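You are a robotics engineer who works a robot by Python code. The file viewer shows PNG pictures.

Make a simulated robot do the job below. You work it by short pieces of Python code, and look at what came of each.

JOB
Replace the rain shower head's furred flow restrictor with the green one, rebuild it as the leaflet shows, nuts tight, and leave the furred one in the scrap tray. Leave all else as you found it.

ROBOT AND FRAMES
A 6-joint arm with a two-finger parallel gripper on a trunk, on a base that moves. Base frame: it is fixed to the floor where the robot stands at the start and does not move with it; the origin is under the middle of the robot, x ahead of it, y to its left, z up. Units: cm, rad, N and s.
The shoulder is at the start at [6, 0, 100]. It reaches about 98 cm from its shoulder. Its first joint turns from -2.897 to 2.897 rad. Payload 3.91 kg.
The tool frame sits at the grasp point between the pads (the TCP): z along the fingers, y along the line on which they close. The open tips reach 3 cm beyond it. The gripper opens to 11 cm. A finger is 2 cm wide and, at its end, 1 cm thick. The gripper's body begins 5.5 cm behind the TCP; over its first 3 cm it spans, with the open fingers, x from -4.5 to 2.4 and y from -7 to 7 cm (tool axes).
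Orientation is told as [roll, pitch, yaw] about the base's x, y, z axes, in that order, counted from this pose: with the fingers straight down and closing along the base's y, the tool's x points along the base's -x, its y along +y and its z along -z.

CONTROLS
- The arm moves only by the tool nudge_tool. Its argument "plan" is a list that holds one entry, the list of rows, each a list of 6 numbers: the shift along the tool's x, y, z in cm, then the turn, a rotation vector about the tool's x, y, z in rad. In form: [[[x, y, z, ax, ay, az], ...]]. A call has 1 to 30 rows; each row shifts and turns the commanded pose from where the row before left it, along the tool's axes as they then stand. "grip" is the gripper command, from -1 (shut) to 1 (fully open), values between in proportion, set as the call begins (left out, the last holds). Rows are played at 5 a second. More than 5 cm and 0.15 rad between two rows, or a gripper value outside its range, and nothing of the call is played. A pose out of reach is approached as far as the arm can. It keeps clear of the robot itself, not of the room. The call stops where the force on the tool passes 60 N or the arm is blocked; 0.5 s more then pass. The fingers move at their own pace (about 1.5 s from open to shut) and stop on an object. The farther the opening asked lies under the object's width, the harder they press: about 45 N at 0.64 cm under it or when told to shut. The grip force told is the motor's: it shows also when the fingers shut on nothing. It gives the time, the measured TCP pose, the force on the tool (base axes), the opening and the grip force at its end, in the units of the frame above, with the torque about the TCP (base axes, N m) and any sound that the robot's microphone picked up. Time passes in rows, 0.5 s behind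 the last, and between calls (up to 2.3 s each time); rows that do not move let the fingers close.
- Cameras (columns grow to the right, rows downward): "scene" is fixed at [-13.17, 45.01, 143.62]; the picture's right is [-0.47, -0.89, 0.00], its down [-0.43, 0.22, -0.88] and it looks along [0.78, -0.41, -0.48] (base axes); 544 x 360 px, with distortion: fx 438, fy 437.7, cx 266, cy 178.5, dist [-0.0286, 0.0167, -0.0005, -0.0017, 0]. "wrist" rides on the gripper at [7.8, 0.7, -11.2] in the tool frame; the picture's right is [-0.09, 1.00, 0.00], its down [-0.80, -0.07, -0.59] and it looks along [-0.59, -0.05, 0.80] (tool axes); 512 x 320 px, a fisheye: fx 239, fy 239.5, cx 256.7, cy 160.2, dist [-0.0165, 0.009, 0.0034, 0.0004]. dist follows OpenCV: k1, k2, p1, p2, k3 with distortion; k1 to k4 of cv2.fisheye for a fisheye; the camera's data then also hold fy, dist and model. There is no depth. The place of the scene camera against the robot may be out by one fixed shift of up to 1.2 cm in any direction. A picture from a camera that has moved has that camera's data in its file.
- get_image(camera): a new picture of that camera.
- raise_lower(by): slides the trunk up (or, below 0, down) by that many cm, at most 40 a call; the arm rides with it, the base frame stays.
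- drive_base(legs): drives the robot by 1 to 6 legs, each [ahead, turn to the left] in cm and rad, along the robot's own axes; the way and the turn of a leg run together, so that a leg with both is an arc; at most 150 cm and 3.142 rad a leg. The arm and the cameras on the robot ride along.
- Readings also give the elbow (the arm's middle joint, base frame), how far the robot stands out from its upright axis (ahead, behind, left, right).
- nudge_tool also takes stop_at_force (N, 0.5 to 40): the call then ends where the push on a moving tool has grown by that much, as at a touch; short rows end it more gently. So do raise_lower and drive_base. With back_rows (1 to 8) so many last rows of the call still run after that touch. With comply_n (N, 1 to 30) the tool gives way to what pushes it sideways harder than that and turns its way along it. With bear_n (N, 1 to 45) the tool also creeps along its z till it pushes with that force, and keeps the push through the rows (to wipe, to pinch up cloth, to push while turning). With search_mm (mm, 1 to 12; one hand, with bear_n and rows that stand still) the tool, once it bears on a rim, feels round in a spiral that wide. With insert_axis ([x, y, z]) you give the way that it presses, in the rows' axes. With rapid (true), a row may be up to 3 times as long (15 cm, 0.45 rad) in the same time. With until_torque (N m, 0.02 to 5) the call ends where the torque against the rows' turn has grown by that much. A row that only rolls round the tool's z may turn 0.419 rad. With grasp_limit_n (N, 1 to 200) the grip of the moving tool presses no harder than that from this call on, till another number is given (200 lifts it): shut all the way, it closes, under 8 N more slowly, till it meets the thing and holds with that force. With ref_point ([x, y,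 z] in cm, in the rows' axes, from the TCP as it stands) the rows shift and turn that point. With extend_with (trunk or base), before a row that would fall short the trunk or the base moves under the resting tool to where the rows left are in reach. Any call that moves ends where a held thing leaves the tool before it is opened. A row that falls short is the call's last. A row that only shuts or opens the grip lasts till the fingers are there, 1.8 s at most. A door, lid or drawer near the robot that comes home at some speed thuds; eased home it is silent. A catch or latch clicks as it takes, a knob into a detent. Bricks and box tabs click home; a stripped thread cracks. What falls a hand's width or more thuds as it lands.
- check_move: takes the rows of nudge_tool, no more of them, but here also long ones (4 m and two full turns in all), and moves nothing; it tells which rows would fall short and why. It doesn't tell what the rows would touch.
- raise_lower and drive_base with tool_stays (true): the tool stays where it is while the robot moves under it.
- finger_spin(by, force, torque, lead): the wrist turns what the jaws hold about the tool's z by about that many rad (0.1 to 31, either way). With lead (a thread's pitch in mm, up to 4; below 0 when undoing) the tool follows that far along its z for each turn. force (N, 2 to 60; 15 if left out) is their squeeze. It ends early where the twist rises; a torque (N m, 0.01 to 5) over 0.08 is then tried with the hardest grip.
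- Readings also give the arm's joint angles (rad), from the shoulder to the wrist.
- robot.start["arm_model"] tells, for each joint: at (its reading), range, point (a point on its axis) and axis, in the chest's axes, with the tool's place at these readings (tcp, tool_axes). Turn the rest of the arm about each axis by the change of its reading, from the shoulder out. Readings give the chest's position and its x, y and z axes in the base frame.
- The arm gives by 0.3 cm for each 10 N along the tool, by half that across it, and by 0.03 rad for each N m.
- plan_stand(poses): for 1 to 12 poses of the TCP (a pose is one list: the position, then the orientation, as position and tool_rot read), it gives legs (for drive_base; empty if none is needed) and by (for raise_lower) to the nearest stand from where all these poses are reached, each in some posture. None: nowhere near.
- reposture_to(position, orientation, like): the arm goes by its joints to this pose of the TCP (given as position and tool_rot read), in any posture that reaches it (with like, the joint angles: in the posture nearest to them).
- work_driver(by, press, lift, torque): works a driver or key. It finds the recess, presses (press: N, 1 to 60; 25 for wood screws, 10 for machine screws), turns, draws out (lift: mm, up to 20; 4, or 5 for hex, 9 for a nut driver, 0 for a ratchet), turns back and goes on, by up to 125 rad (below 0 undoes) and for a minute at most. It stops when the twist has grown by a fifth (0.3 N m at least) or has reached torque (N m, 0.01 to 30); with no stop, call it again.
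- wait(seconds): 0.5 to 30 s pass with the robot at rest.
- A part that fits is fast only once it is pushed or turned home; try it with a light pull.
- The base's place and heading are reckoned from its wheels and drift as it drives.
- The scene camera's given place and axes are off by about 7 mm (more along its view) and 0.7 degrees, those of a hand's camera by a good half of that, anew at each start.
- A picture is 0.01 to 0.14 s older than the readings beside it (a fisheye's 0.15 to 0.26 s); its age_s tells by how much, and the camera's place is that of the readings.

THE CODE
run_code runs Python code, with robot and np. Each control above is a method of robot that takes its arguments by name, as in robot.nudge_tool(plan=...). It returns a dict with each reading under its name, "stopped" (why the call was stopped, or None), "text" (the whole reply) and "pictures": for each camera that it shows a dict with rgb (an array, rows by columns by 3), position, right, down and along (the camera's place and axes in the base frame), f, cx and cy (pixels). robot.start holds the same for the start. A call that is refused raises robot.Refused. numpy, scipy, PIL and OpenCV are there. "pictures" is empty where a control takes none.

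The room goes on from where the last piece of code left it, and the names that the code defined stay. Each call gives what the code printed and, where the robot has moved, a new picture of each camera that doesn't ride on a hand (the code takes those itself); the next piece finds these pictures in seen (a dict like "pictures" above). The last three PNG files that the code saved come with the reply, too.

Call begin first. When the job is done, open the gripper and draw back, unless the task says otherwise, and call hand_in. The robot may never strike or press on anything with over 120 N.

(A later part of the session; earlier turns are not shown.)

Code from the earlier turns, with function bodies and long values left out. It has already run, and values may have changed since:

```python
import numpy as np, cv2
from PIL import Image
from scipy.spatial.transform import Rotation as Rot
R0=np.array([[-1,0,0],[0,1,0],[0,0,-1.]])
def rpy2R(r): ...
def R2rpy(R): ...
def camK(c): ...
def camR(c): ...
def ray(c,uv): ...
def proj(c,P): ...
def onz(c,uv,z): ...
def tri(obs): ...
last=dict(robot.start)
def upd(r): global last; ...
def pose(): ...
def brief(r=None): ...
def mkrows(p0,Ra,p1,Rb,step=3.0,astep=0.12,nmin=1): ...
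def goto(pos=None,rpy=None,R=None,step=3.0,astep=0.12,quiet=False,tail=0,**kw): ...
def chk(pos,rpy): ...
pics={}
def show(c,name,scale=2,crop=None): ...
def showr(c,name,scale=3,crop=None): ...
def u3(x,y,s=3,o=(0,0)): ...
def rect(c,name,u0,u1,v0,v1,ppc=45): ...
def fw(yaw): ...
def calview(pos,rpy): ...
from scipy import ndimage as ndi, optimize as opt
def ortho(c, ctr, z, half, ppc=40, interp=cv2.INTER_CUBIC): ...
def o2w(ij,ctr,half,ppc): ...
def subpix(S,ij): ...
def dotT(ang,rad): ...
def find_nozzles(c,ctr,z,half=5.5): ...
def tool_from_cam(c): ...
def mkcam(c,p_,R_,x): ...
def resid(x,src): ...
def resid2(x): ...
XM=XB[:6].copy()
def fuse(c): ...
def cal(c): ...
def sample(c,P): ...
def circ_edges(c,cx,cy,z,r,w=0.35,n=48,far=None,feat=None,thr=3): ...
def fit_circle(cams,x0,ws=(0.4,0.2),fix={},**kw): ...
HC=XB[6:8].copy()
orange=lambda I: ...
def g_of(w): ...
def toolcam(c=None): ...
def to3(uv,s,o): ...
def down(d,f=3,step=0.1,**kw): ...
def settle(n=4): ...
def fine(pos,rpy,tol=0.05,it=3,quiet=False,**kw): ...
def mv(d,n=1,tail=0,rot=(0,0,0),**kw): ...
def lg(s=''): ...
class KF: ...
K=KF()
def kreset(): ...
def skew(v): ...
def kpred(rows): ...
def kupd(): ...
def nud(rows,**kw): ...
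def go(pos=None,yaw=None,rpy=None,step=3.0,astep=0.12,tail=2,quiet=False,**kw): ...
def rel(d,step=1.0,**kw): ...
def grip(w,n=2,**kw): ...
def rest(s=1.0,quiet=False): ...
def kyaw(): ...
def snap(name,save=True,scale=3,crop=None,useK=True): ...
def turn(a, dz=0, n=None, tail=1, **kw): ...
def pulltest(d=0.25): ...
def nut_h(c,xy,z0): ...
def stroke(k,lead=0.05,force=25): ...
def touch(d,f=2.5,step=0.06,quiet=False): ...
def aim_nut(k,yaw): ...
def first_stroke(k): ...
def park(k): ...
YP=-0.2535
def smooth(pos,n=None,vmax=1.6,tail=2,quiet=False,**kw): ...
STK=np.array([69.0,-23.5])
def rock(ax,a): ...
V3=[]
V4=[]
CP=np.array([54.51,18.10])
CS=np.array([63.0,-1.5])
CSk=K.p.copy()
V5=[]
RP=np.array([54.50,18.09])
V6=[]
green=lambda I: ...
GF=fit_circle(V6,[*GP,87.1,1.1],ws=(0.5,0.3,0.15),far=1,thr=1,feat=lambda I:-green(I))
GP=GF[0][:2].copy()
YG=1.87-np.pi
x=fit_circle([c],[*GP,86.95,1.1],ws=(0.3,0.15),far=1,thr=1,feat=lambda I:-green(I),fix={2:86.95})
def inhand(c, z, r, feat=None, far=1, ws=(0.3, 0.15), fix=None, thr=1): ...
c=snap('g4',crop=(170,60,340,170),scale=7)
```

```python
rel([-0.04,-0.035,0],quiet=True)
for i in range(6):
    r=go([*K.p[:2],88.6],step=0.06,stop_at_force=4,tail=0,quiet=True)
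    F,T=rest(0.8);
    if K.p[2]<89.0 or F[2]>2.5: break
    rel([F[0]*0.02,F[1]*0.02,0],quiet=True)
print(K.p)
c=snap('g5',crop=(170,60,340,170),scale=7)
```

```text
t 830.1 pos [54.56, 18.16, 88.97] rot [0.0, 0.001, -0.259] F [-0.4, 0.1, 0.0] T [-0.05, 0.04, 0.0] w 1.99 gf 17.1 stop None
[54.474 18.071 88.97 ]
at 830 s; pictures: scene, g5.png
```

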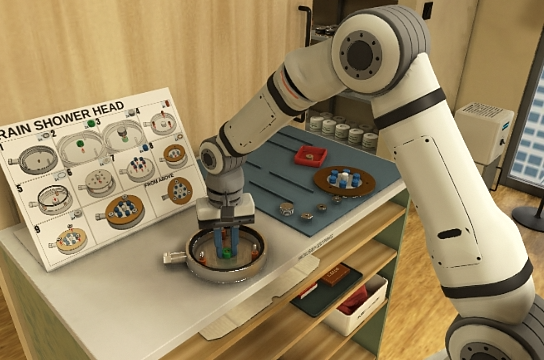

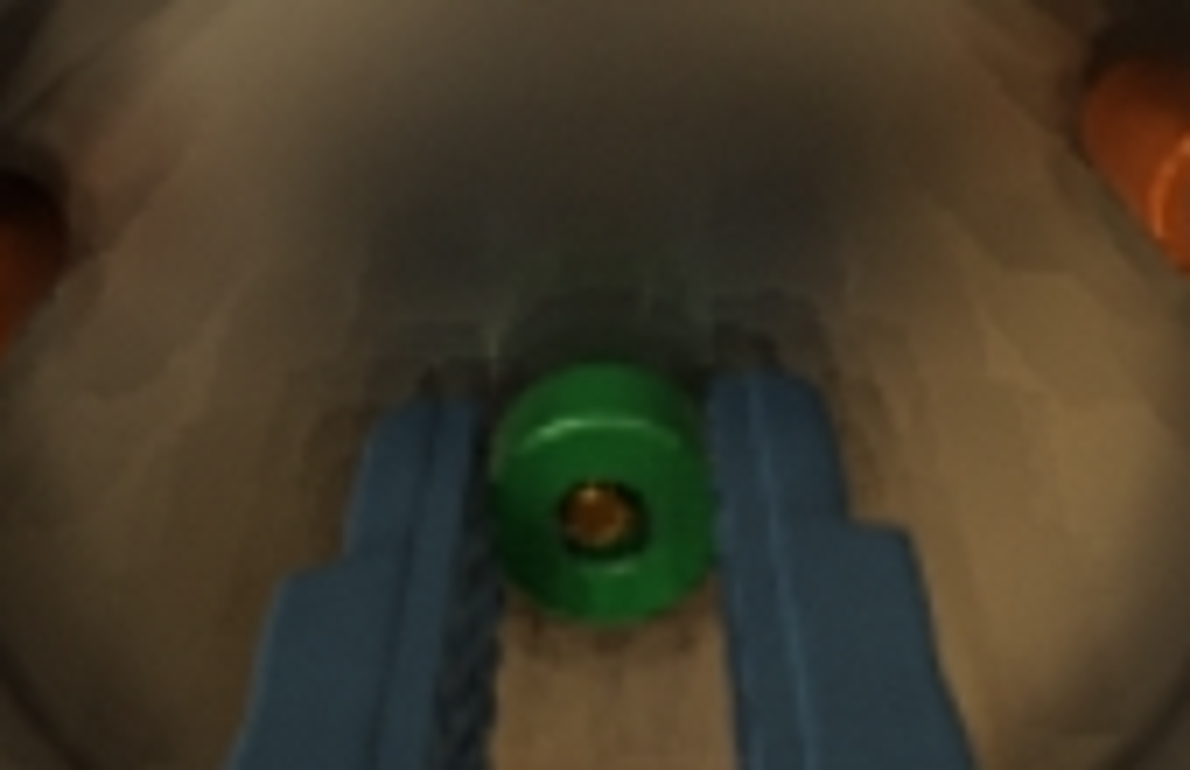

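```python
for i in range(5):
    rel([0,0,-0.05],tail=1,quiet=True);F,T=rest(0.6,True);print(K.p,F)
    if F[2]>5: break
rel([0,0,0.07],tail=1,quiet=True)
grip(3.2);rest(0.6)
c=snap('g6',save=False)
go([*RP,92],YP,step=0.6,quiet=True)
c=snap('g7',save=False)
Image.fromarray(np.hstack([c_['rgb'][70:165,205:305] for c_ in (pics['fur0'],pics['g6'],V5[-1],pics['g7'])])).resize((1600,380),Image.BICUBIC).save('m2.png')
print(fit_circle([c],[*RP,86.8,1.1],ws=(0.3,0.15),far=1,thr=1,feat=lambda I:-green(I),fix={2:86.8}))
go([*RP,96],YP,quiet=True);grip(4.3)
go([*CSk[:2],96],YP,quiet=True)
go([*CSk[:2],92.07],YP,step=1.5)
c=snap('cap6',save=False)
for n in ('cap5','cap6'):
    print(fit_circle([pics[n]],[*CS,87.85,1.6],ws=(0.3,0.15),far=1,thr=1,feat=lambda I:-I.mean(-1),fix={2:87.85}),pics[n]['tcp'][0],pics[n]['K'][0])
show(c,'h',4,(150,30,360,200))
```

```text
[54.483 18.08  88.956] [0.  0.  0.9]
[54.483 18.08  88.906] [-0.2  0.4  2.5]
[54.483 18.08  88.856] [-0.1 -0.4  1.5]
[54.483 18.08  88.806] [ 0.7 -1.2  5.3]
t 836.5 pos [54.47, 18.27, 88.93] rot [-0.003, 0.0, -0.26] F [0.1, -0.5, -0.7] T [0.01, 0.03, 0.01] w 3.17 gf 0.0 stop None
(array([54.586, 18.134, 86.8  ,  1.088]), 26, np.float64(0.009))
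t 843.1 pos [63.01, -1.35, 91.99] rot [-0.003, 0.0, -0.26] F [-0.4, -0.9, 0.0] T [0.0, -0.03, 0.03] w 4.28 gf 0.0 stop None
(array([63.082, -1.451, 87.85 ,  1.571]), 27, np.float64(0.02)) [63.04  -1.476 92.026] [63.031 -1.478 92.031]
(array([63.014, -1.519, 87.85 ,  1.585]), 27, np.float64(0.008)) [63.016 -1.44  92.052] [63.012 -1.474 92.058]
at 843 s; pictures: scene, m2.png, h.png
```

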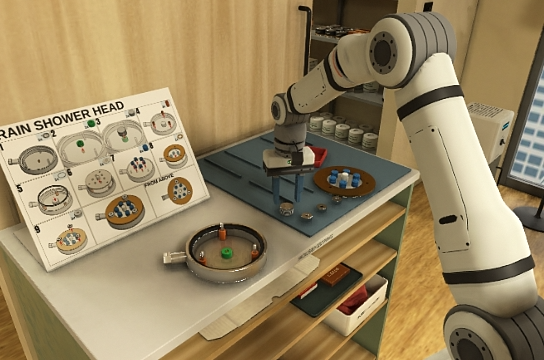

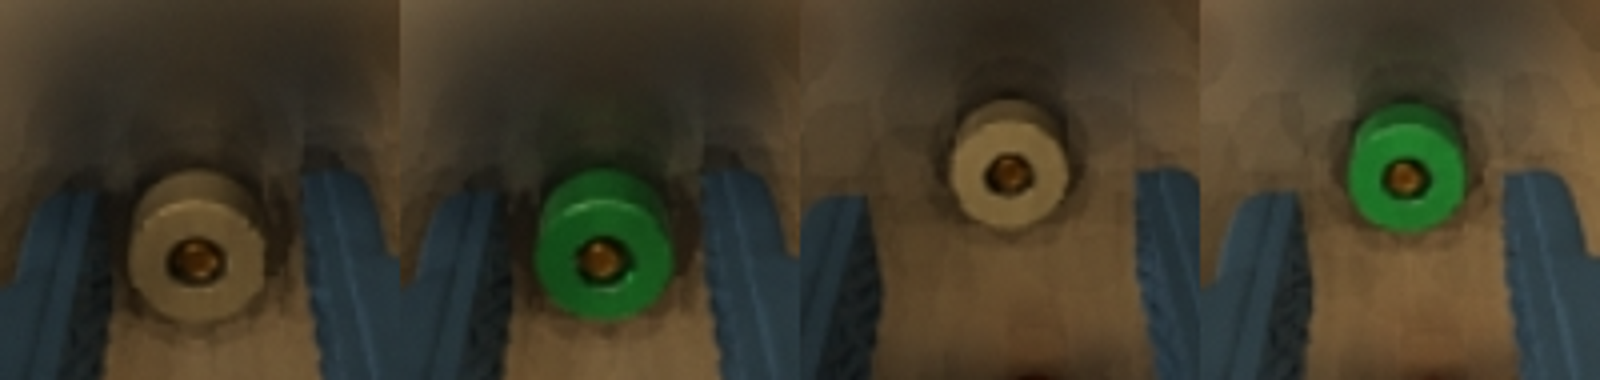

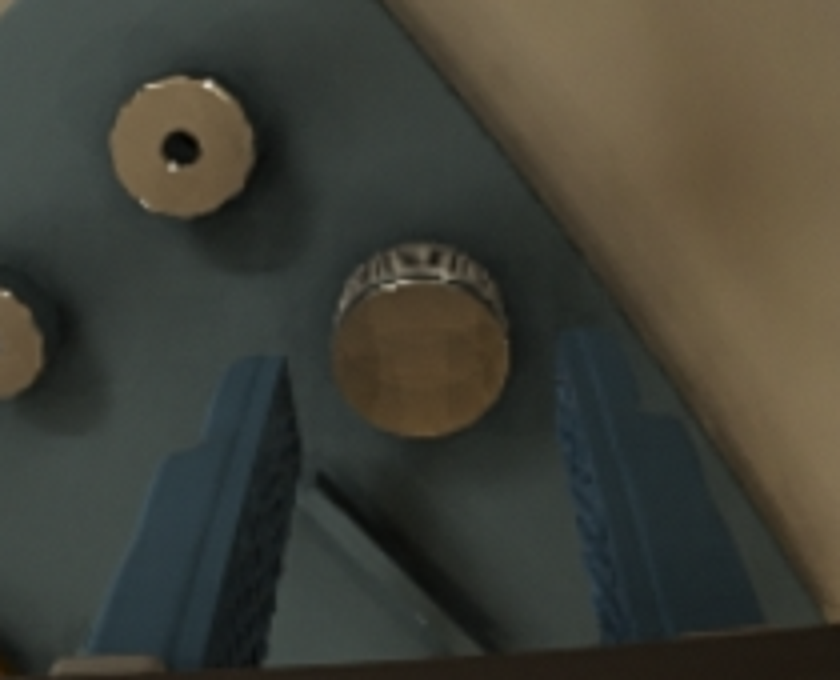

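```python
go([63.01,-1.51,89.27],YP,step=0.3,stop_at_force=3)
grip(None,n=3,grasp_limit_n=18);rest(0.8)
rel([0,0,2],step=0.4,quiet=True);rel([0,0,4],step=1.2,quiet=True)
go([*CP,95.5],YP,step=2.5,quiet=True)
go([*CP,95.05],YP)
c=snap('cap7',save=False)
Image.fromarray(np.hstack([pics[n]['rgb'][40:175,170:345] for n in ('cap3','cap7')])).resize((1750,675),Image.BICUBIC).save('m2.png')
```

```text
t 845.7 pos [62.96, -1.43, 89.36] rot [-0.003, 0.0, -0.26] F [0.1, 0.0, 0.3] T [-0.03, 0.02, 0.01] w 4.28 gf 0.1 stop None
t 848.1 pos [63.0, -1.43, 89.41] rot [-0.003, 0.002, -0.26] F [0.6, 1.0, 2.7] T [-0.02, 0.0, 0.0] w 3.15 gf 14.5 stop None
t 853.9 pos [54.47, 18.22, 95.13] rot [-0.003, 0.002, -0.26] F [0.0, -0.1, 0.6] T [0.02, 0.01, 0.01] w 3.15 gf 14.5 stop None
at 854 s; pictures: scene, m2.png
```

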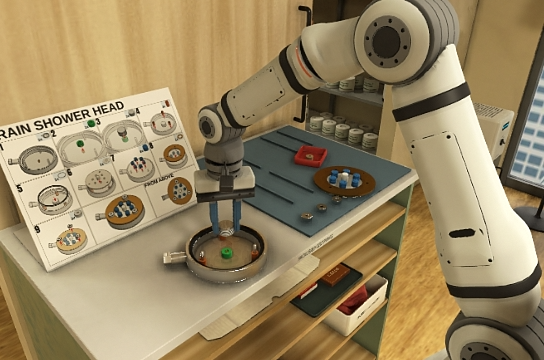

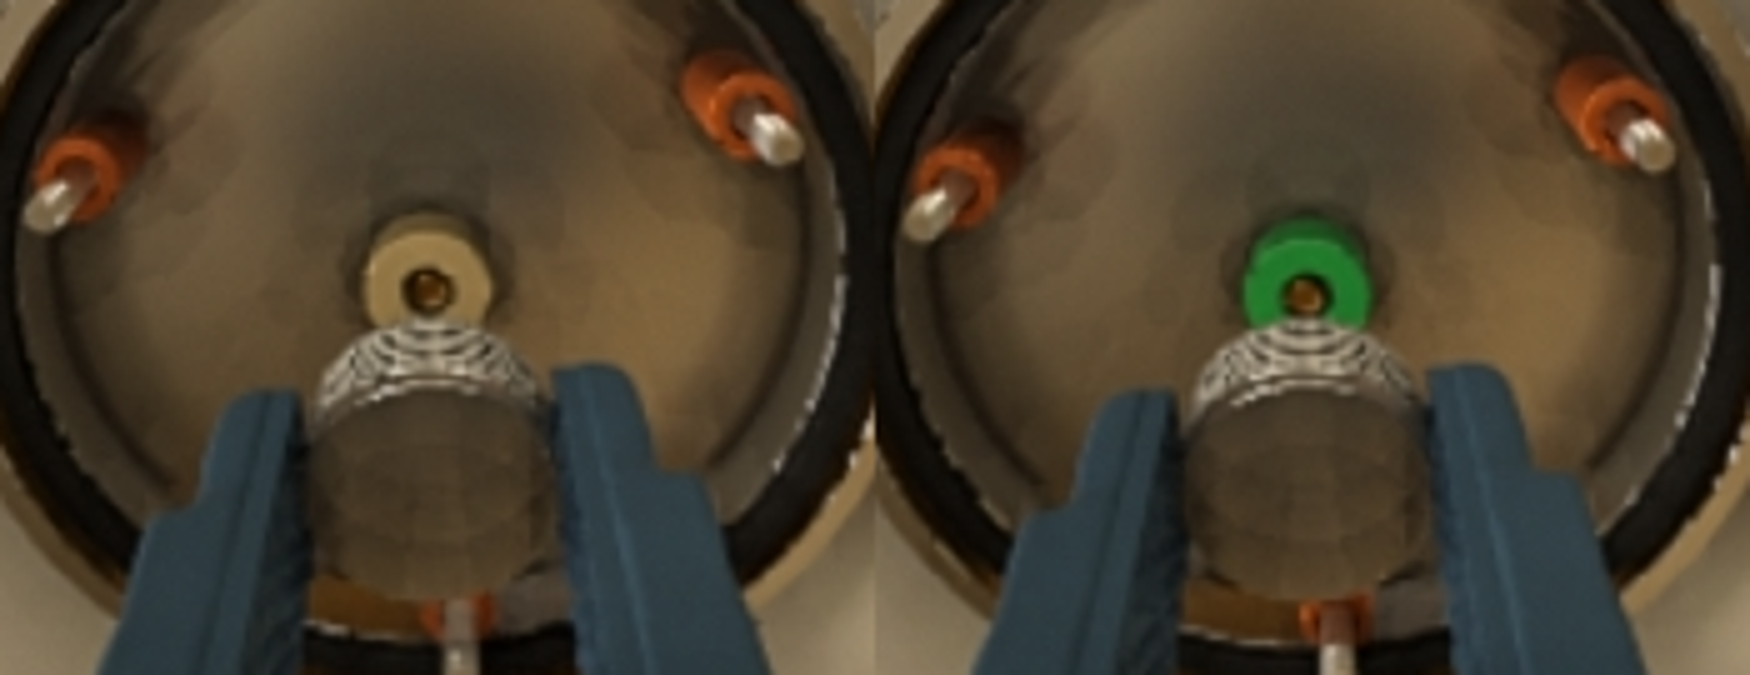

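```python
CP2=CP+np.array([0.03,-0.01])
for z in (93,92,91.0): go([*CP2,z],YP,quiet=True)
for i in range(6):
    r=go([*K.p[:2],88.65],step=0.07,stop_at_force=3.5,tail=0,quiet=True)
    F,T=rest(0.8);
    if K.p[2]<89.15 or F[2]>2.5: break
    rel([F[0]*0.02,F[1]*0.02,0],quiet=True)
print(K.p)
c=snap('cap8',save=False)
Image.fromarray(np.hstack([pics[n]['rgb'][40:175,170:345] for n in ('cap2','cap8')])).resize((1750,675),Image.BICUBIC).save('m2.png')
```

```text
t 864.5 pos [54.46, 18.03, 89.12] rot [-0.003, 0.002, -0.26] F [1.2, -0.1, 0.9] T [0.05, -0.03, 0.0] w 3.15 gf 15.0 stop None
[54.533 18.098 89.12 ]
at 864 s; pictures: scene, m2.png
```

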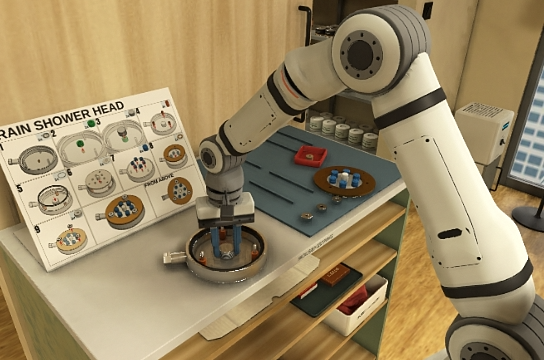

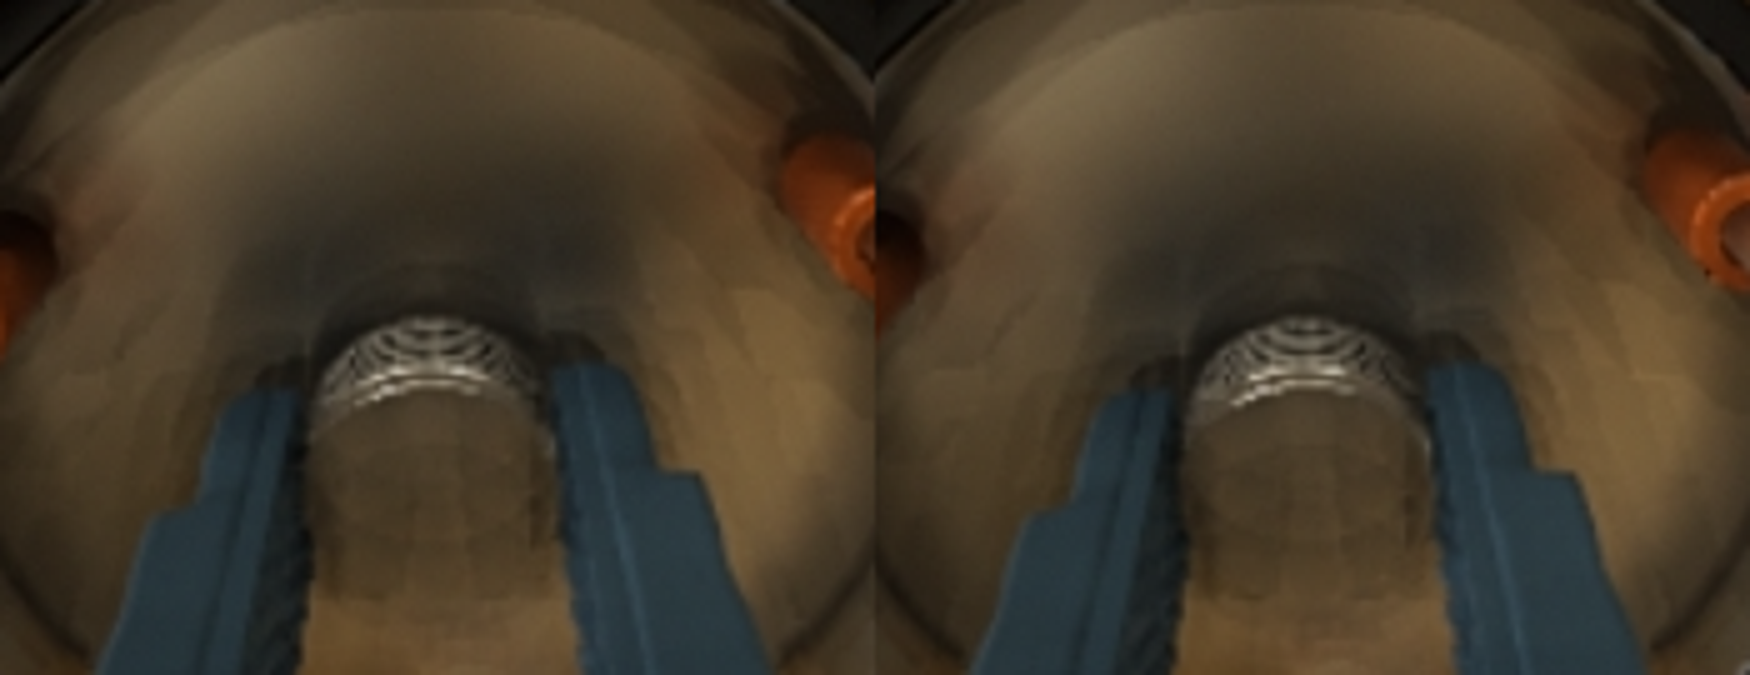

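```python
rel([0,-0.04,0.03],quiet=True)
for i in range(6):
    rel([0,0,-0.05],tail=1,quiet=True);F,T=rest(0.6,True);print(K.p,F)
    if F[2]>4: break
rel([0,0,0.07],tail=1,quiet=True)
grip(4.3);rest(0.6)
go([*CP,92],YP,step=0.6,quiet=True)
go([*HC,95.5],YP,quiet=True)
V7=[]
for yaw,d,z in [(YP,0.0,95),(-1.3,0,95),(-2.3,0,95),(0.8,0,95),(1.84,0,95),(2.8,0,95),(0.27,-1,94)]:
    go([*(HC+d*fw(yaw)),z+0.5],yaw,quiet=True,astep=0.14,grip=1);go([*(HC+d*fw(yaw)),z],yaw,quiet=True)
    V7.append(snap('r',save=False))
print('cap',fit_circle(V7,[*HC,87.5,1.6],ws=(0.3,0.2,0.15),far=1,thr=1))
print('seal inner',fit_circle(V7,[*HC,88.5,7.16],ws=(0.3,0.2),far=-1,feat=lambda I:-I.mean(-1)))
Image.fromarray(np.hstack([ortho(v,HC,87.5,9.5,42) for v in (V4[-1],V7[-1])])).save('m.png')
```

```text
[54.533 18.058 89.1  ] [ 0.3 -0.6  1. ]
[54.534 18.061 89.078] [-0.9 -0.4  2.7]
[54.534 18.061 89.028] [-0.1  0.2  5.8]
t 870.4 pos [54.5, 18.02, 89.1] rot [-0.003, 0.002, -0.26] F [0.0, 1.0, -1.5] T [0.0, -0.03, 0.01] w 4.34 gf 0.0 stop None
cap (array([54.572, 18.079, 87.609,  1.603]), 189, np.float64(0.035))
seal inner (array([54.478, 18.118, 89.08 ,  7.16 ]), 43, np.float64(0.029))
at 897 s; pictures: scene, m.png
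```

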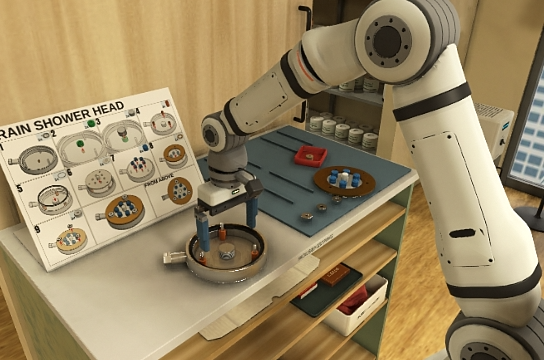

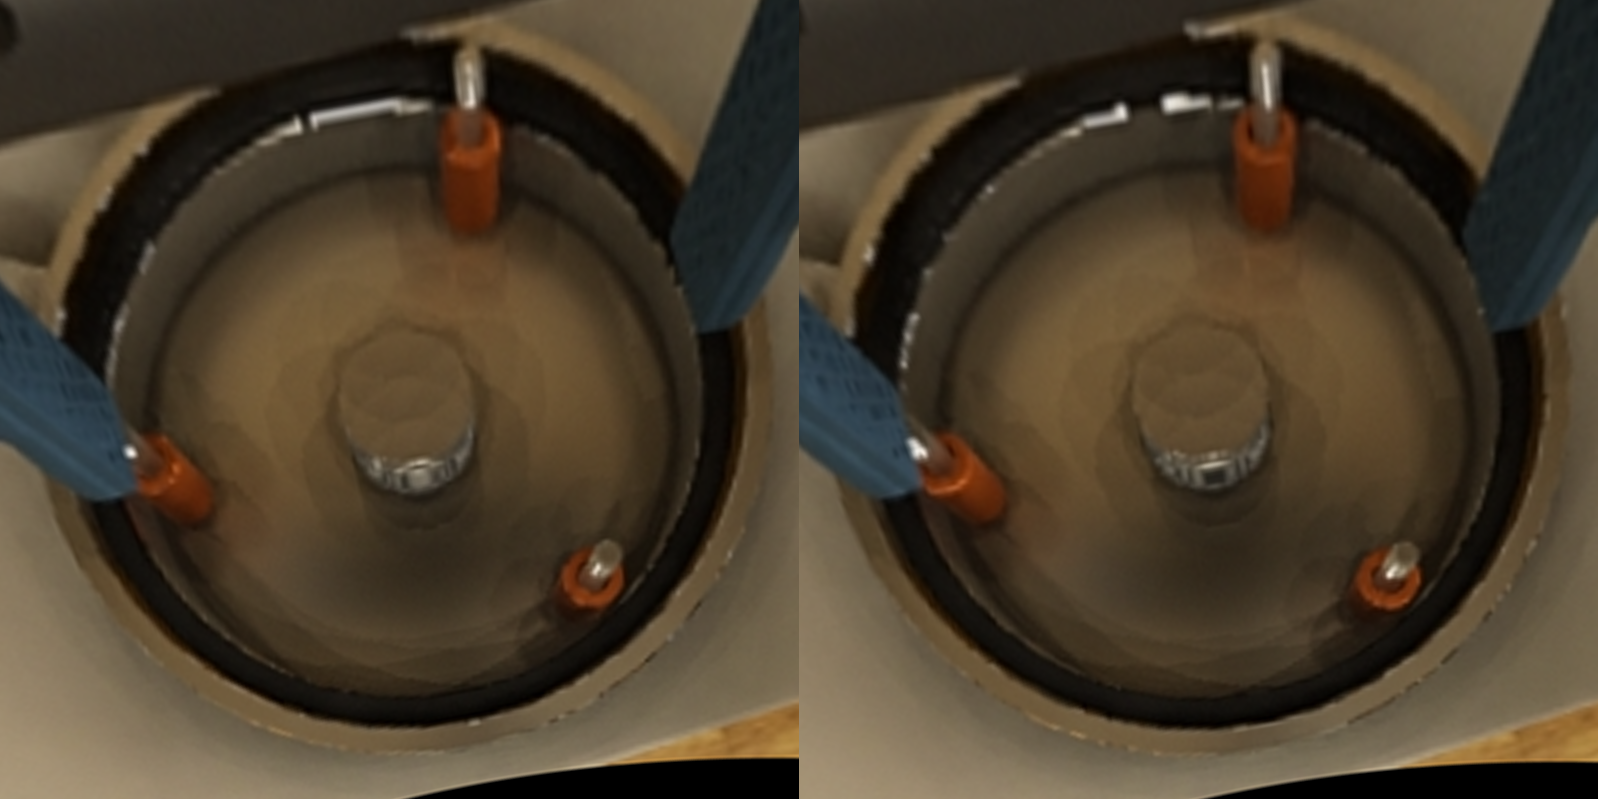

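```python
Ts=[(a,r,dotT(a,r)) for a in np.arange(0,np.pi/3,np.pi/24) for r in (0.48,0.51,0.54)]
def simfit(P,ang):
    # P: points at nominal unit-circle angles ang -> centre, radius, phase
    Z=P[:,0]+1j*P[:,1];A=np.c_[np.ones(len(ang)),np.exp(1j*np.array(ang))]
    s=np.linalg.lstsq(A,Z,rcond=None)[0];e=abs(A@s-Z).max()
    return np.array([s[0].real,s[0].imag,abs(s[1]),np.angle(s[1]),e])
def noz_fit(c,ctr,z,ph):
    o=find_nozzles(c,ctr,z);P=[];A=[]
    for xy,sc,a,r in o:
        d=xy-ctr;k=round((np.arctan2(d[1],d[0])-ph)/(np.pi/3))
        if np.linalg.norm(d-3.52*fw(ph+k*np.pi/3))<0.45 and sc>0.5*o[0][1]: P.append(xy);A.append(k*np.pi/3)
    return np.array(P),np.array(A)
def hole_pts(c,ctr,z,ph):
    P=[];A=[]
    for k in range(3):
        xy=ctr+6.22*fw(ph+k*2*np.pi/3)
        im=ortho(c,xy,z,0.8,60).astype(float);I=im[...,0]-im[...,2]
        bg=np.median(np.r_[I[0],I[-1],I[:,0],I[:,-1]]);W=np.clip((bg-I)/bg,0,None)
        lab,n=ndi.label(W>0.5*np.percentile(W,93));i=np.argmax(ndi.sum(W,lab,range(1,n+1)))+1
        m=ndi.binary_fill_holes(lab==i);ij=ndi.center_of_mass(m)
        P.append(o2w(ij,xy,0.8,60));A.append(k*2*np.pi/3)
    return np.array(P),np.array(A)
go([*HC,98],YP,quiet=True)
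go([*STK,98],YP,quiet=True)
V8=[]
for yaw,d,z in [(YP,0.5,94),(0.8,0.5,94),(1.6,0.5,94),(-1.3,0.5,94),(-2.2,0.5,94),(YP,0.0,94)]:
    go([*(STK+d*fw(yaw)),z+0.5],yaw,quiet=True,astep=0.14);go([*(STK+d*fw(yaw)),z],yaw,quiet=True)
    V8.append(snap('r',save=False))
for c in V8+V3:
    a=simfit(*noz_fit(c,STK+[0.05,0],88.12,0.27));b=simfit(*hole_pts(c,STK+[0.05,0],86.83,-0.2535))
    print(a,b,'ring-plate',b[:2]-a[:2],round(b[3]-a[3]+np.pi/6,4))
```

```text
[ 68.963 -23.496   3.487   0.278   0.003] [ 68.98  -23.503   6.189  -0.247   0.009] ring-plate [ 0.017 -0.006] -0.0011
[ 69.054 -23.543   3.505   0.278   0.006] [ 69.064 -23.534   6.224  -0.246   0.013] ring-plate [0.01  0.009] 0.0002
[ 69.043 -23.495   3.508   0.278   0.005] [ 69.04  -23.479   6.221  -0.245   0.008] ring-plate [-0.004  0.016] 0.0002
[ 69.082 -23.466   3.497   0.28    0.005] [ 69.093 -23.483   6.212  -0.244   0.008] ring-plate [ 0.011 -0.017] -0.0001
[ 69.117 -23.531   3.49    0.28    0.003] [ 69.107 -23.548   6.193  -0.245   0.006] ring-plate [-0.009 -0.017] -0.0007
[ 69.111 -23.445   3.489   0.279   0.004] [ 69.13  -23.447   6.193  -0.244   0.009] ring-plate [ 0.018 -0.003] 0.0002
[ 69.096 -23.577   3.503   0.277   0.005] [ 69.115 -23.583   6.217  -0.247   0.007] ring-plate [ 0.019 -0.006] -0.0002
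[ 69.143 -23.551   3.504   0.278   0.005] [ 69.148 -23.539   6.217  -0.245   0.011] ring-plate [0.005 0.012] -0.0
[ 68.995 -23.468   3.479   0.278   0.004] [ 69.002 -23.489   6.182  -0.246   0.012] ring-plate [ 0.007 -0.021] -0.0002
[ 68.986 -23.465   3.484   0.278   0.002] [ 69.002 -23.475   6.182  -0.246   0.01 ] ring-plate [ 0.017 -0.01 ] -0.0001
at 921 s; pictures: scene
```

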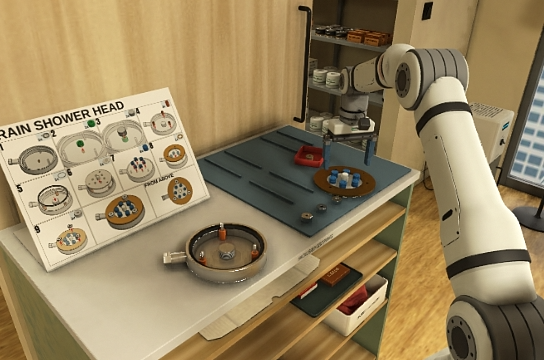

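```python
SK=np.array([69.06,-23.50]);YS=YP+0.008
grip(2.5)
es=[]
for z in (93.4,92.6):
    go([*SK,z],YS,step=1,quiet=True)
    c=snap('k',save=False)
    x,n,e=fit_circle([c],[*SK,88.69,0.89],ws=(0.3,0.2),feat=lambda I:-I.mean(-1),far=1,fix={2:88.69})
    es.append(x[:2]-c['tcp'][0][:2]+K.p[:2]);print(x,n,e,es[-1]-SK)
SK2=0.5*np.mean(es,0)+0.5*SK;print(SK2)
go([*SK2,90.1],YS,step=0.3,stop_at_force=3)
touch(1.0,step=0.04);rest(0.6)
rel([0,0,0.17],tail=2)
print(K.p)
def stack_in_hand(c,z0):
    # pose of the nozzle pattern in the flipped tool frame (X ahead, Y left, Z up), 6 dof
    d=mkcam(c,np.zeros(3),R0,XM)
    P,A=noz_fit(d,np.zeros(2),z0,np.pi/6);uv=np.atleast_2d(proj(d,np.c_[P,np.full(len(P),z0)]))
    Ph,Ah=hole_pts(d,np.zeros(2),z0-1.29,0.0);uvh=proj(d,np.c_[Ph,np.full(3,z0-1.29)])
    M=np.r_[np.c_[3.5*np.cos(A+np.pi/6),3.5*np.sin(A+np.pi/6),0*A],np.c_[6.2*np.cos(Ah),6.2*np.sin(Ah),0*Ah-1.29]];U=np.r_[uv,uvh]
    ok=U[:,1]<189
    f=lambda x:np.r_[(proj(d,Rot.from_rotvec(x[3:]).apply(M[ok])+x[:3])-U[ok]).ravel()]
    s=opt.least_squares(f,[0,0,z0,0,0,0],loss='soft_l1',f_scale=0.15)
    return s.x,ok.sum(),abs(s.fun).max().round(2)
np.set_printoptions(precision=4,suppress=True,linewidth=150)
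for n,z0 in (('k2',-2.0),('k3',-2.55),('k5',-2.55)): print(n,stack_in_hand(pics[n],z0))
c=snap('q0',crop=(110,0,400,200),scale=4);print('q0',stack_in_hand(c,-1.55))
```

```text
[ 69.049 -23.479  88.69    0.881] 26 0.01 [-0.031  0.029]
[ 69.084 -23.538  88.69    0.851] 26 0.009 [ 0.002 -0.037]
[ 69.053 -23.502]
t 930.6 pos [69.2, -23.45, 89.93] rot [-0.002, 0.003, -0.242] F [0.3, 1.0, -0.3] T [0.0, 0.0, 0.02] w 2.51 gf 0.0 stop None
t 935.9 pos [69.1, -23.43, 89.28] rot [-0.002, 0.001, -0.242] F [-0.6, 0.3, 0.3] T [0.0, 0.03, -0.03] w 2.51 gf 0.1 stop stopped in row 24: the force on the tool changed by as much as was asked; the commanded pose now lies on the row's line, as far along as the tool got
t 936.5 pos [69.05, -23.4, 89.28] rot [-0.002, 0.001, -0.242] F [1.3, -0.8, 0.8] T [0.01, 0.01, -0.03] w 2.51 gf 0.0 stop None
t 937.2 pos [69.07, -23.38, 89.4] rot [-0.002, 0.003, -0.242] F [-0.3, 0.3, 0.2] T [-0.04, 0.01, 0.02] w 2.51 gf 0.0 stop None
[ 69.066 -23.487  89.417]
k2 (array([-0.0704,  0.0254, -1.9227,  0.0021, -0.0002,  0.0076]), np.int64(6), np.float64(0.2))
k3 (array([-0.0865,  0.0247, -2.6195, -0.0001, -0.0014,  0.0108]), np.int64(7), np.float64(0.13))
k5 (array([-0.0859,  0.0241, -2.613 ,  0.0006, -0.0045,  0.0108]), np.int64(7), np.float64(0.23))
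q0 (array([ 0.0251, -0.0204, -1.2367,  0.0037, -0.0179, -0.0012]), np.int64(4), np.float64(0.09))
at 937 s; pictures: scene, q0.png
```

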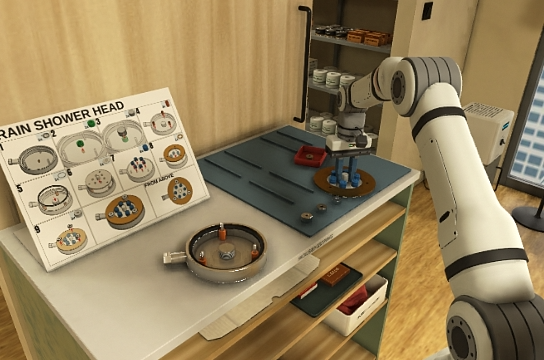

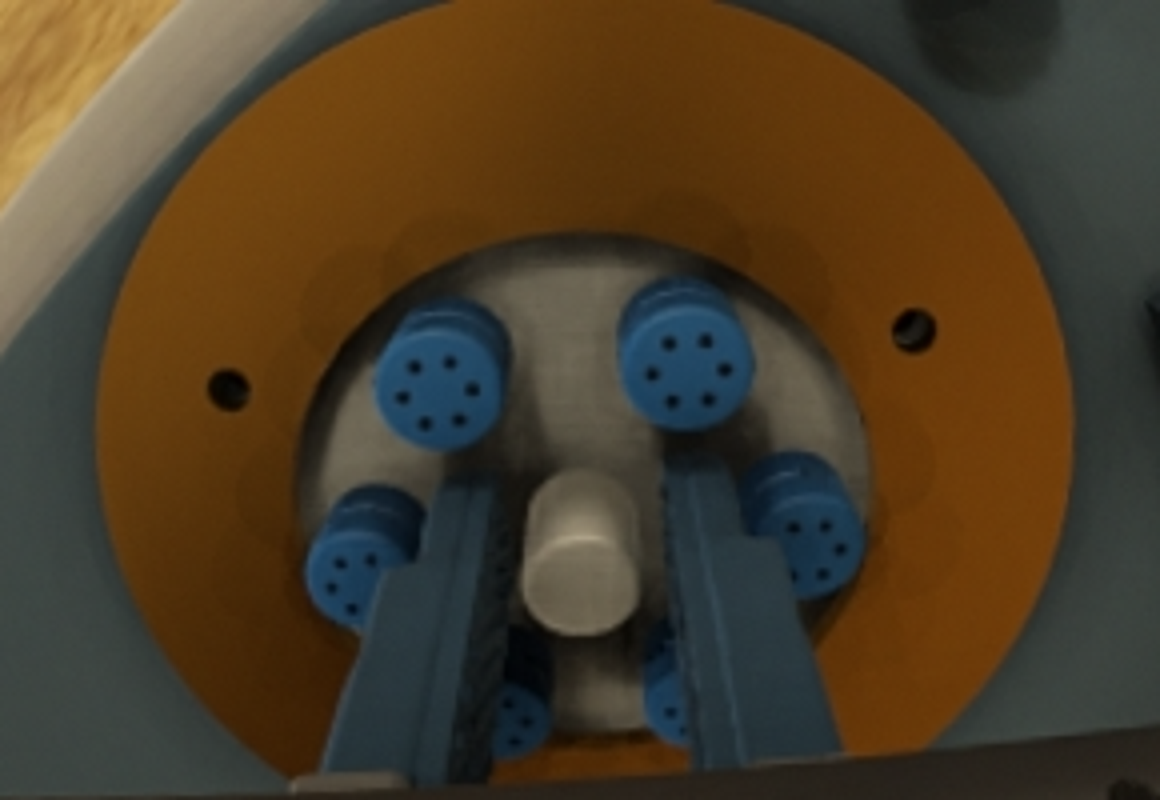

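```python
grip(None,n=3,grasp_limit_n=200);rest(1)
zc=-1.25
def look(tag=''):
    global zc
    c=snap('q',save=False);x,n,e=stack_in_hand(c,zc);zc=x[2]
    print(tag,K.p.round(2),'F',last['wrist_force'],'w',last['width'],'inhand',x,n,e);return x
look('grip')
for d,n in ((0.3,6),(0.5,8),(1.0,14),(1.5,18),(2.0,24),(2.0,24)):
    smooth(K.p+[0,0,d],n=n,quiet=True);x=look('lift')
    if x[2]<-1.7: break
show(pics['q'],'q',4,(110,0,400,200))
```

```text
t 939.3 pos [69.06, -23.45, 89.44] rot [-0.002, 0.003, -0.242] F [-1.8, 0.3, 1.1] T [0.12, 0.05, 0.02] w 1.71 gf 45.4 stop None
grip [ 69.07 -23.48  89.43] F [-1.8, 0.3, 1.1] w 1.71 inhand [ 0.0043  0.0249 -1.3817  0.0024 -0.0022 -0.0022] 6 0.34
lift [ 69.07 -23.48  89.73] F [-0.9, 1.3, -3.8] w 1.7 inhand [ 0.0004  0.0241 -1.3784  0.0022 -0.0024  0.0005] 6 0.37
lift [ 69.06 -23.48  90.23] F [-0.5, -0.7, -6.9] w 1.7 inhand [ 0.0006  0.0244 -1.3797  0.0025 -0.0027  0.0007] 6 0.28
lift [ 69.06 -23.48  91.23] F [-0.9, -0.4, -7.8] w 1.7 inhand [ 0.0015  0.0249 -1.381   0.0027 -0.0036  0.0009] 6 0.24
lift [ 69.06 -23.49  92.73] F [0.6, -0.5, -7.9] w 1.7 inhand [ 0.0026  0.0251 -1.3845  0.0023 -0.0039  0.001 ] 6 0.2
lift [ 69.07 -23.49  94.73] F [-0.1, -0.2, -7.8] w 1.7 inhand [ 0.0022  0.0244 -1.3861  0.0012 -0.0033  0.0007] 6 0.2
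lift [ 69.07 -23.49  96.73] F [-0.3, 0.8, -7.2] w 1.7 inhand [ 0.0024  0.0245 -1.3877  0.0003 -0.003   0.0005] 6 0.13
at 962 s; pictures: scene, q.png
```

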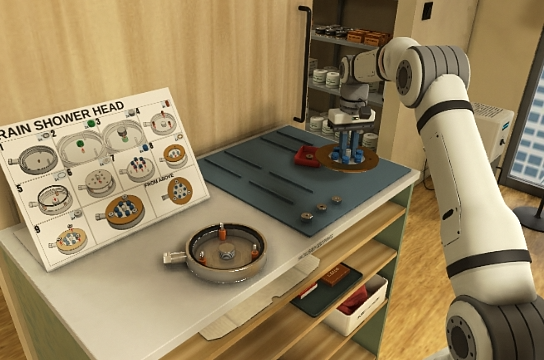

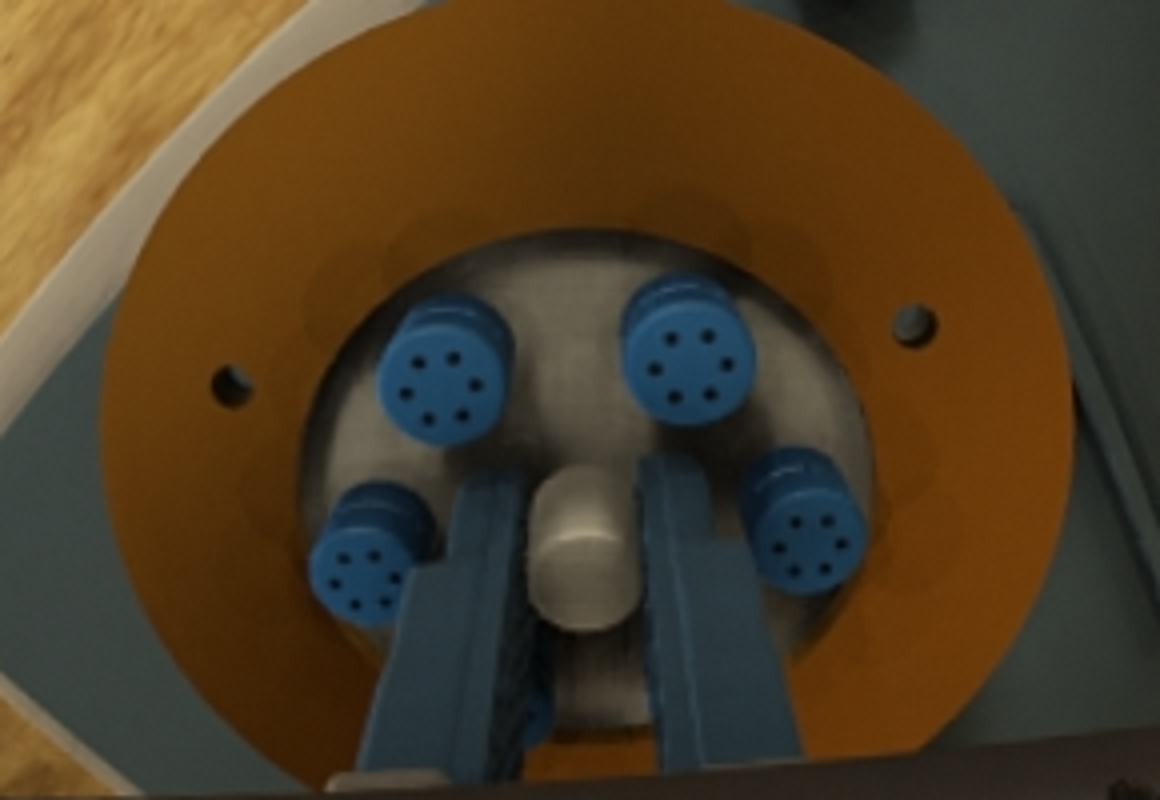

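```python
p0=K.p.copy();p1=np.array([*HC,96.0])
for i in range(1,9):
    smooth(p0+(p1-p0)*i/8,n=26,quiet=True);x=look('carry')
    if x[2]<-1.7: break
show(pics['q'],'q',3)
```

```text
carry [ 67.25 -18.29  96.64] F [0.9, -0.2, -7.9] w 1.7 inhand [ 0.0026  0.0245 -1.3884  0.0012 -0.0031  0.0007] 6 0.14
carry [ 65.43 -13.09  96.55] F [0.7, 0.8, -7.7] w 1.7 inhand [ 0.0029  0.0241 -1.3893  0.0014 -0.0032  0.0006] 6 0.11
carry [63.61 -7.89 96.46] F [0.6, -0.1, -8.2] w 1.7 inhand [ 0.0001  0.0251 -1.3832 -0.0002 -0.0017  0.0005] 6 0.32
carry [61.79 -2.69 96.37] F [0.4, 0.4, -7.9] w 1.7 inhand [-0.0045  0.0272 -1.371   0.0009 -0.0024  0.0011] 5 0.2
carry [59.97  2.51 96.28] F [-0.3, 0.6, -8.0] w 1.7 inhand [ 0.0093  0.023  -1.4061  0.001   0.0014  0.0004] 5 0.13
carry [58.16  7.71 96.19] F [0.0, -0.2, -7.6] w 1.7 inhand [ 0.0026  0.0242 -1.3738  0.0061 -0.0096  0.0009] 5 0.09
carry [56.34 12.91 96.09] F [-1.2, 1.1, -7.9] w 1.7 inhand [ 0.001   0.0253 -1.3812  0.0027 -0.003   0.0007] 6 0.34
carry [54.52 18.1  96.01] F [0.4, -0.5, -8.1] w 1.7 inhand [ 0.0005  0.0268 -1.3879  0.0028 -0.0025  0.002 ] 6 0.18
at 1008 s; pictures: scene, q.png
```

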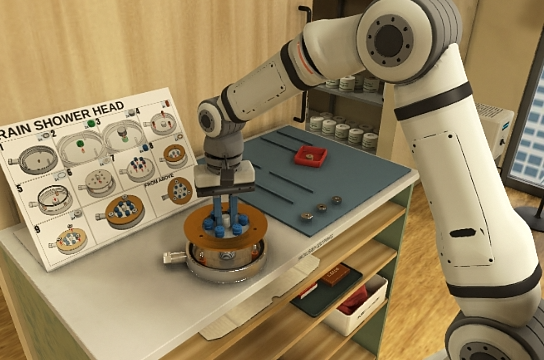

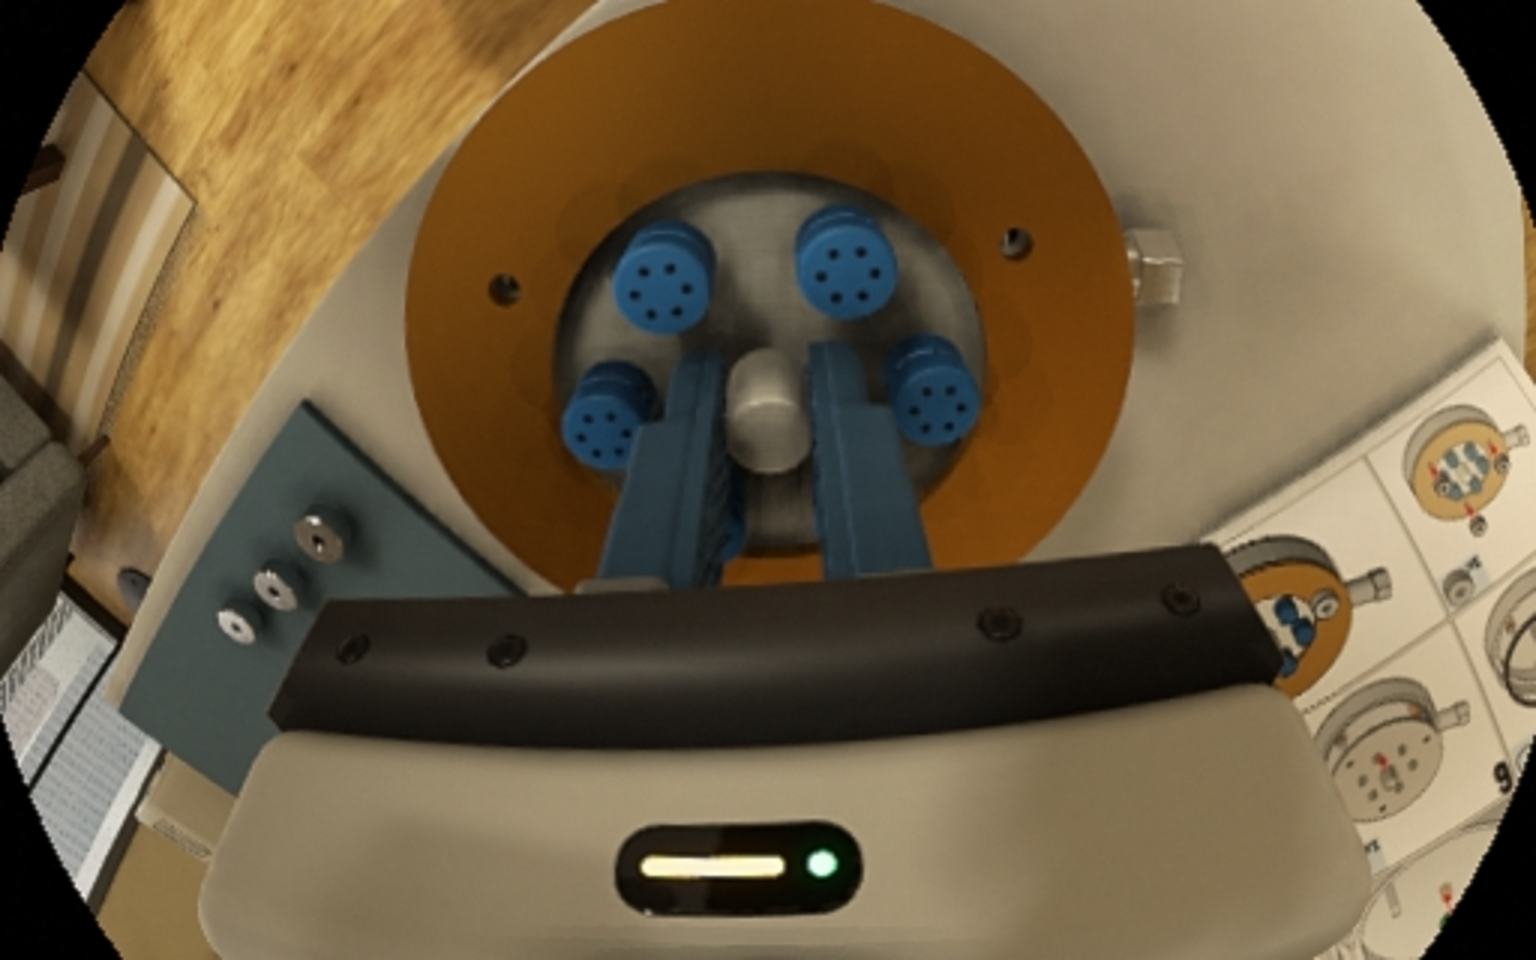

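```python
print(last['tool_rot'],R2rpy(K.R))
go([54.485,18.10,95.5],-0.253,step=0.08,astep=0.002)
smooth([54.485,18.10,93.8],n=20);look()
def lower_feel(zt,f=3,step=0.04,it=12):
    for i in range(it):
        r=go([*K.p[:2],zt],step=step,stop_at_force=f,tail=0,quiet=True)
        F,T=rest(0.8,True);print(K.p.round(3),last['position'],last['tool_rot'],'F',F,'T',T,bool(r['stopped']))
        return r
r=lower_feel(93.0)
x=look()
show(pics['q'],'q',4,(110,0,400,200))
```

```text
[-0.002, 0.003, -0.242] [-0.0003  0.0009 -0.2448]
t 1009.4 pos [54.8, 18.0, 95.6] rot [-0.002, 0.004, -0.251] F [-0.6, -0.4, -7.3] T [-0.01, -0.01, 0.01] w 1.7 gf 45.2 stop None
t 1013.9 pos [54.75, 18.17, 93.86] rot [-0.002, 0.003, -0.251] F [-0.3, -0.1, -8.0] T [-0.01, 0.03, 0.01] w 1.7 gf 44.7 stop None
 [54.49 18.1  93.8 ] F [-0.3, -0.1, -8.0] w 1.7 inhand [-0.0001  0.0248 -1.3854  0.0003 -0.0016  0.0002] 6 0.27
[54.489 18.101 93.46 ] [54.76, 17.95, 93.46] [-0.003, 0.003, -0.252] F [ 0.7 -0.8 -7.1] T [ 0.05 -0.01 -0.01] True
 [54.49 18.1  93.46] F [0.7, -0.8, -7.1] w 1.7 inhand [-0.0006  0.0255 -1.3846  0.0015 -0.0018  0.0007] 6 0.26
at 1018 s; pictures: scene, q.png
```

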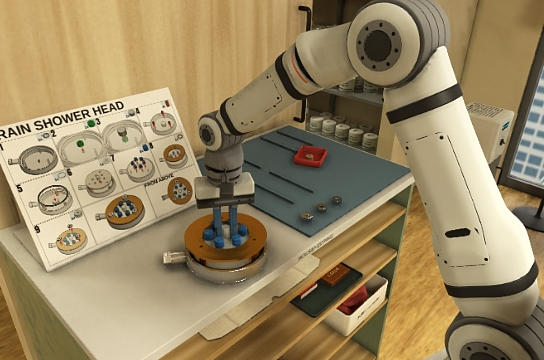

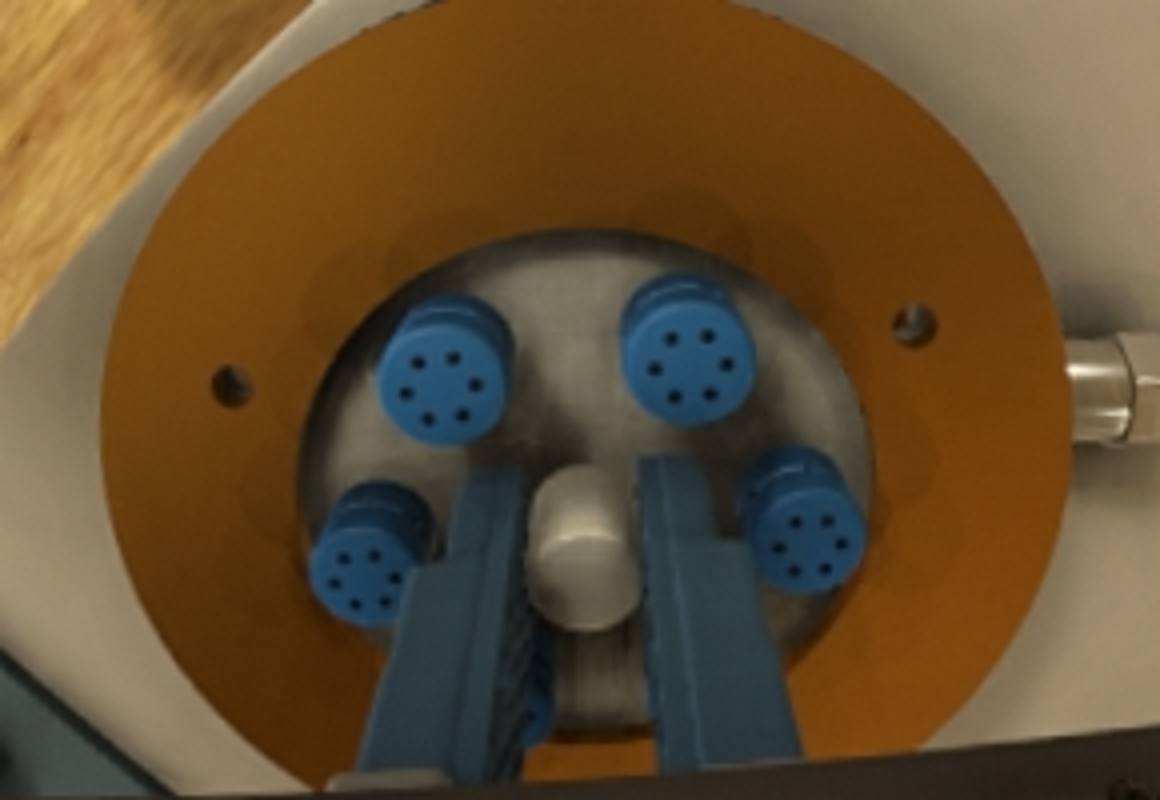

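```python
rel([0,0,0.22],step=0.05)
c=snap('q',save=False,useK=False)
print('now',fuse(c['raw'])[0],R2rpy(fuse(c['raw'])[1]),'k2',fuse(pics['k2']['raw'])[0],R2rpy(fuse(pics['k2']['raw'])[1]))
def reg(ca,cb,ctr,z,half):
    # shift of world content seen in cb vs ca when both are given ca's pose
    d=dict(ca);d['rgb']=cb['rgb']
    A=cv2.cvtColor(ortho(ca,ctr,z,half,40),cv2.COLOR_RGB2GRAY).astype(np.float32);B=cv2.cvtColor(ortho(d,ctr,z,(half[0]+0.6,half[1]+0.6),40),cv2.COLOR_RGB2GRAY).astype(np.float32)
    S=cv2.matchTemplate(B,A,cv2.TM_CCOEFF_NORMED);ij=np.unravel_index(S.argmax(),S.shape)
    o=(subpix(S,ij)-24)/40
    return o,S.max(),A,B   # = displacement of the camera in x,y
ctr=onz(pics['k2'],(110+1130/4,395/4),87.0);print(ctr)
o,s,A,B=reg(pics['k2'],c,ctr[:2]+[0,0.5],87.0,(1.8,1.0));print(o,s)
Image.fromarray(np.hstack([pics['k2']['rgb'][:260],c['rgb'][:260]])).resize((2048,520),Image.BICUBIC).save('m2.png')
D=np.clip(128+2*(c['rgb'].astype(int)-pics['k2']['rgb']),0,255).astype(np.uint8)
Image.fromarray(D).resize((1536,960),Image.BICUBIC).save('m.png')
```

```text
t 1019.5 pos [54.81, 18.04, 93.8] rot [-0.003, 0.003, -0.252] F [0.6, -0.4, -8.1] T [0.0, -0.01, 0.0] w 1.7 gf 45.0 stop None
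now [54.834  18.0628 93.8236] [-0.002   0.0022 -0.2524] k2 [54.6134 18.1626 93.5045] [-0.0014  0.0009 -0.2558]
[57.3914 29.8404 87.    ]
[0.3545 0.1306] 0.9475167
at 1020 s; pictures: scene, m.png
```

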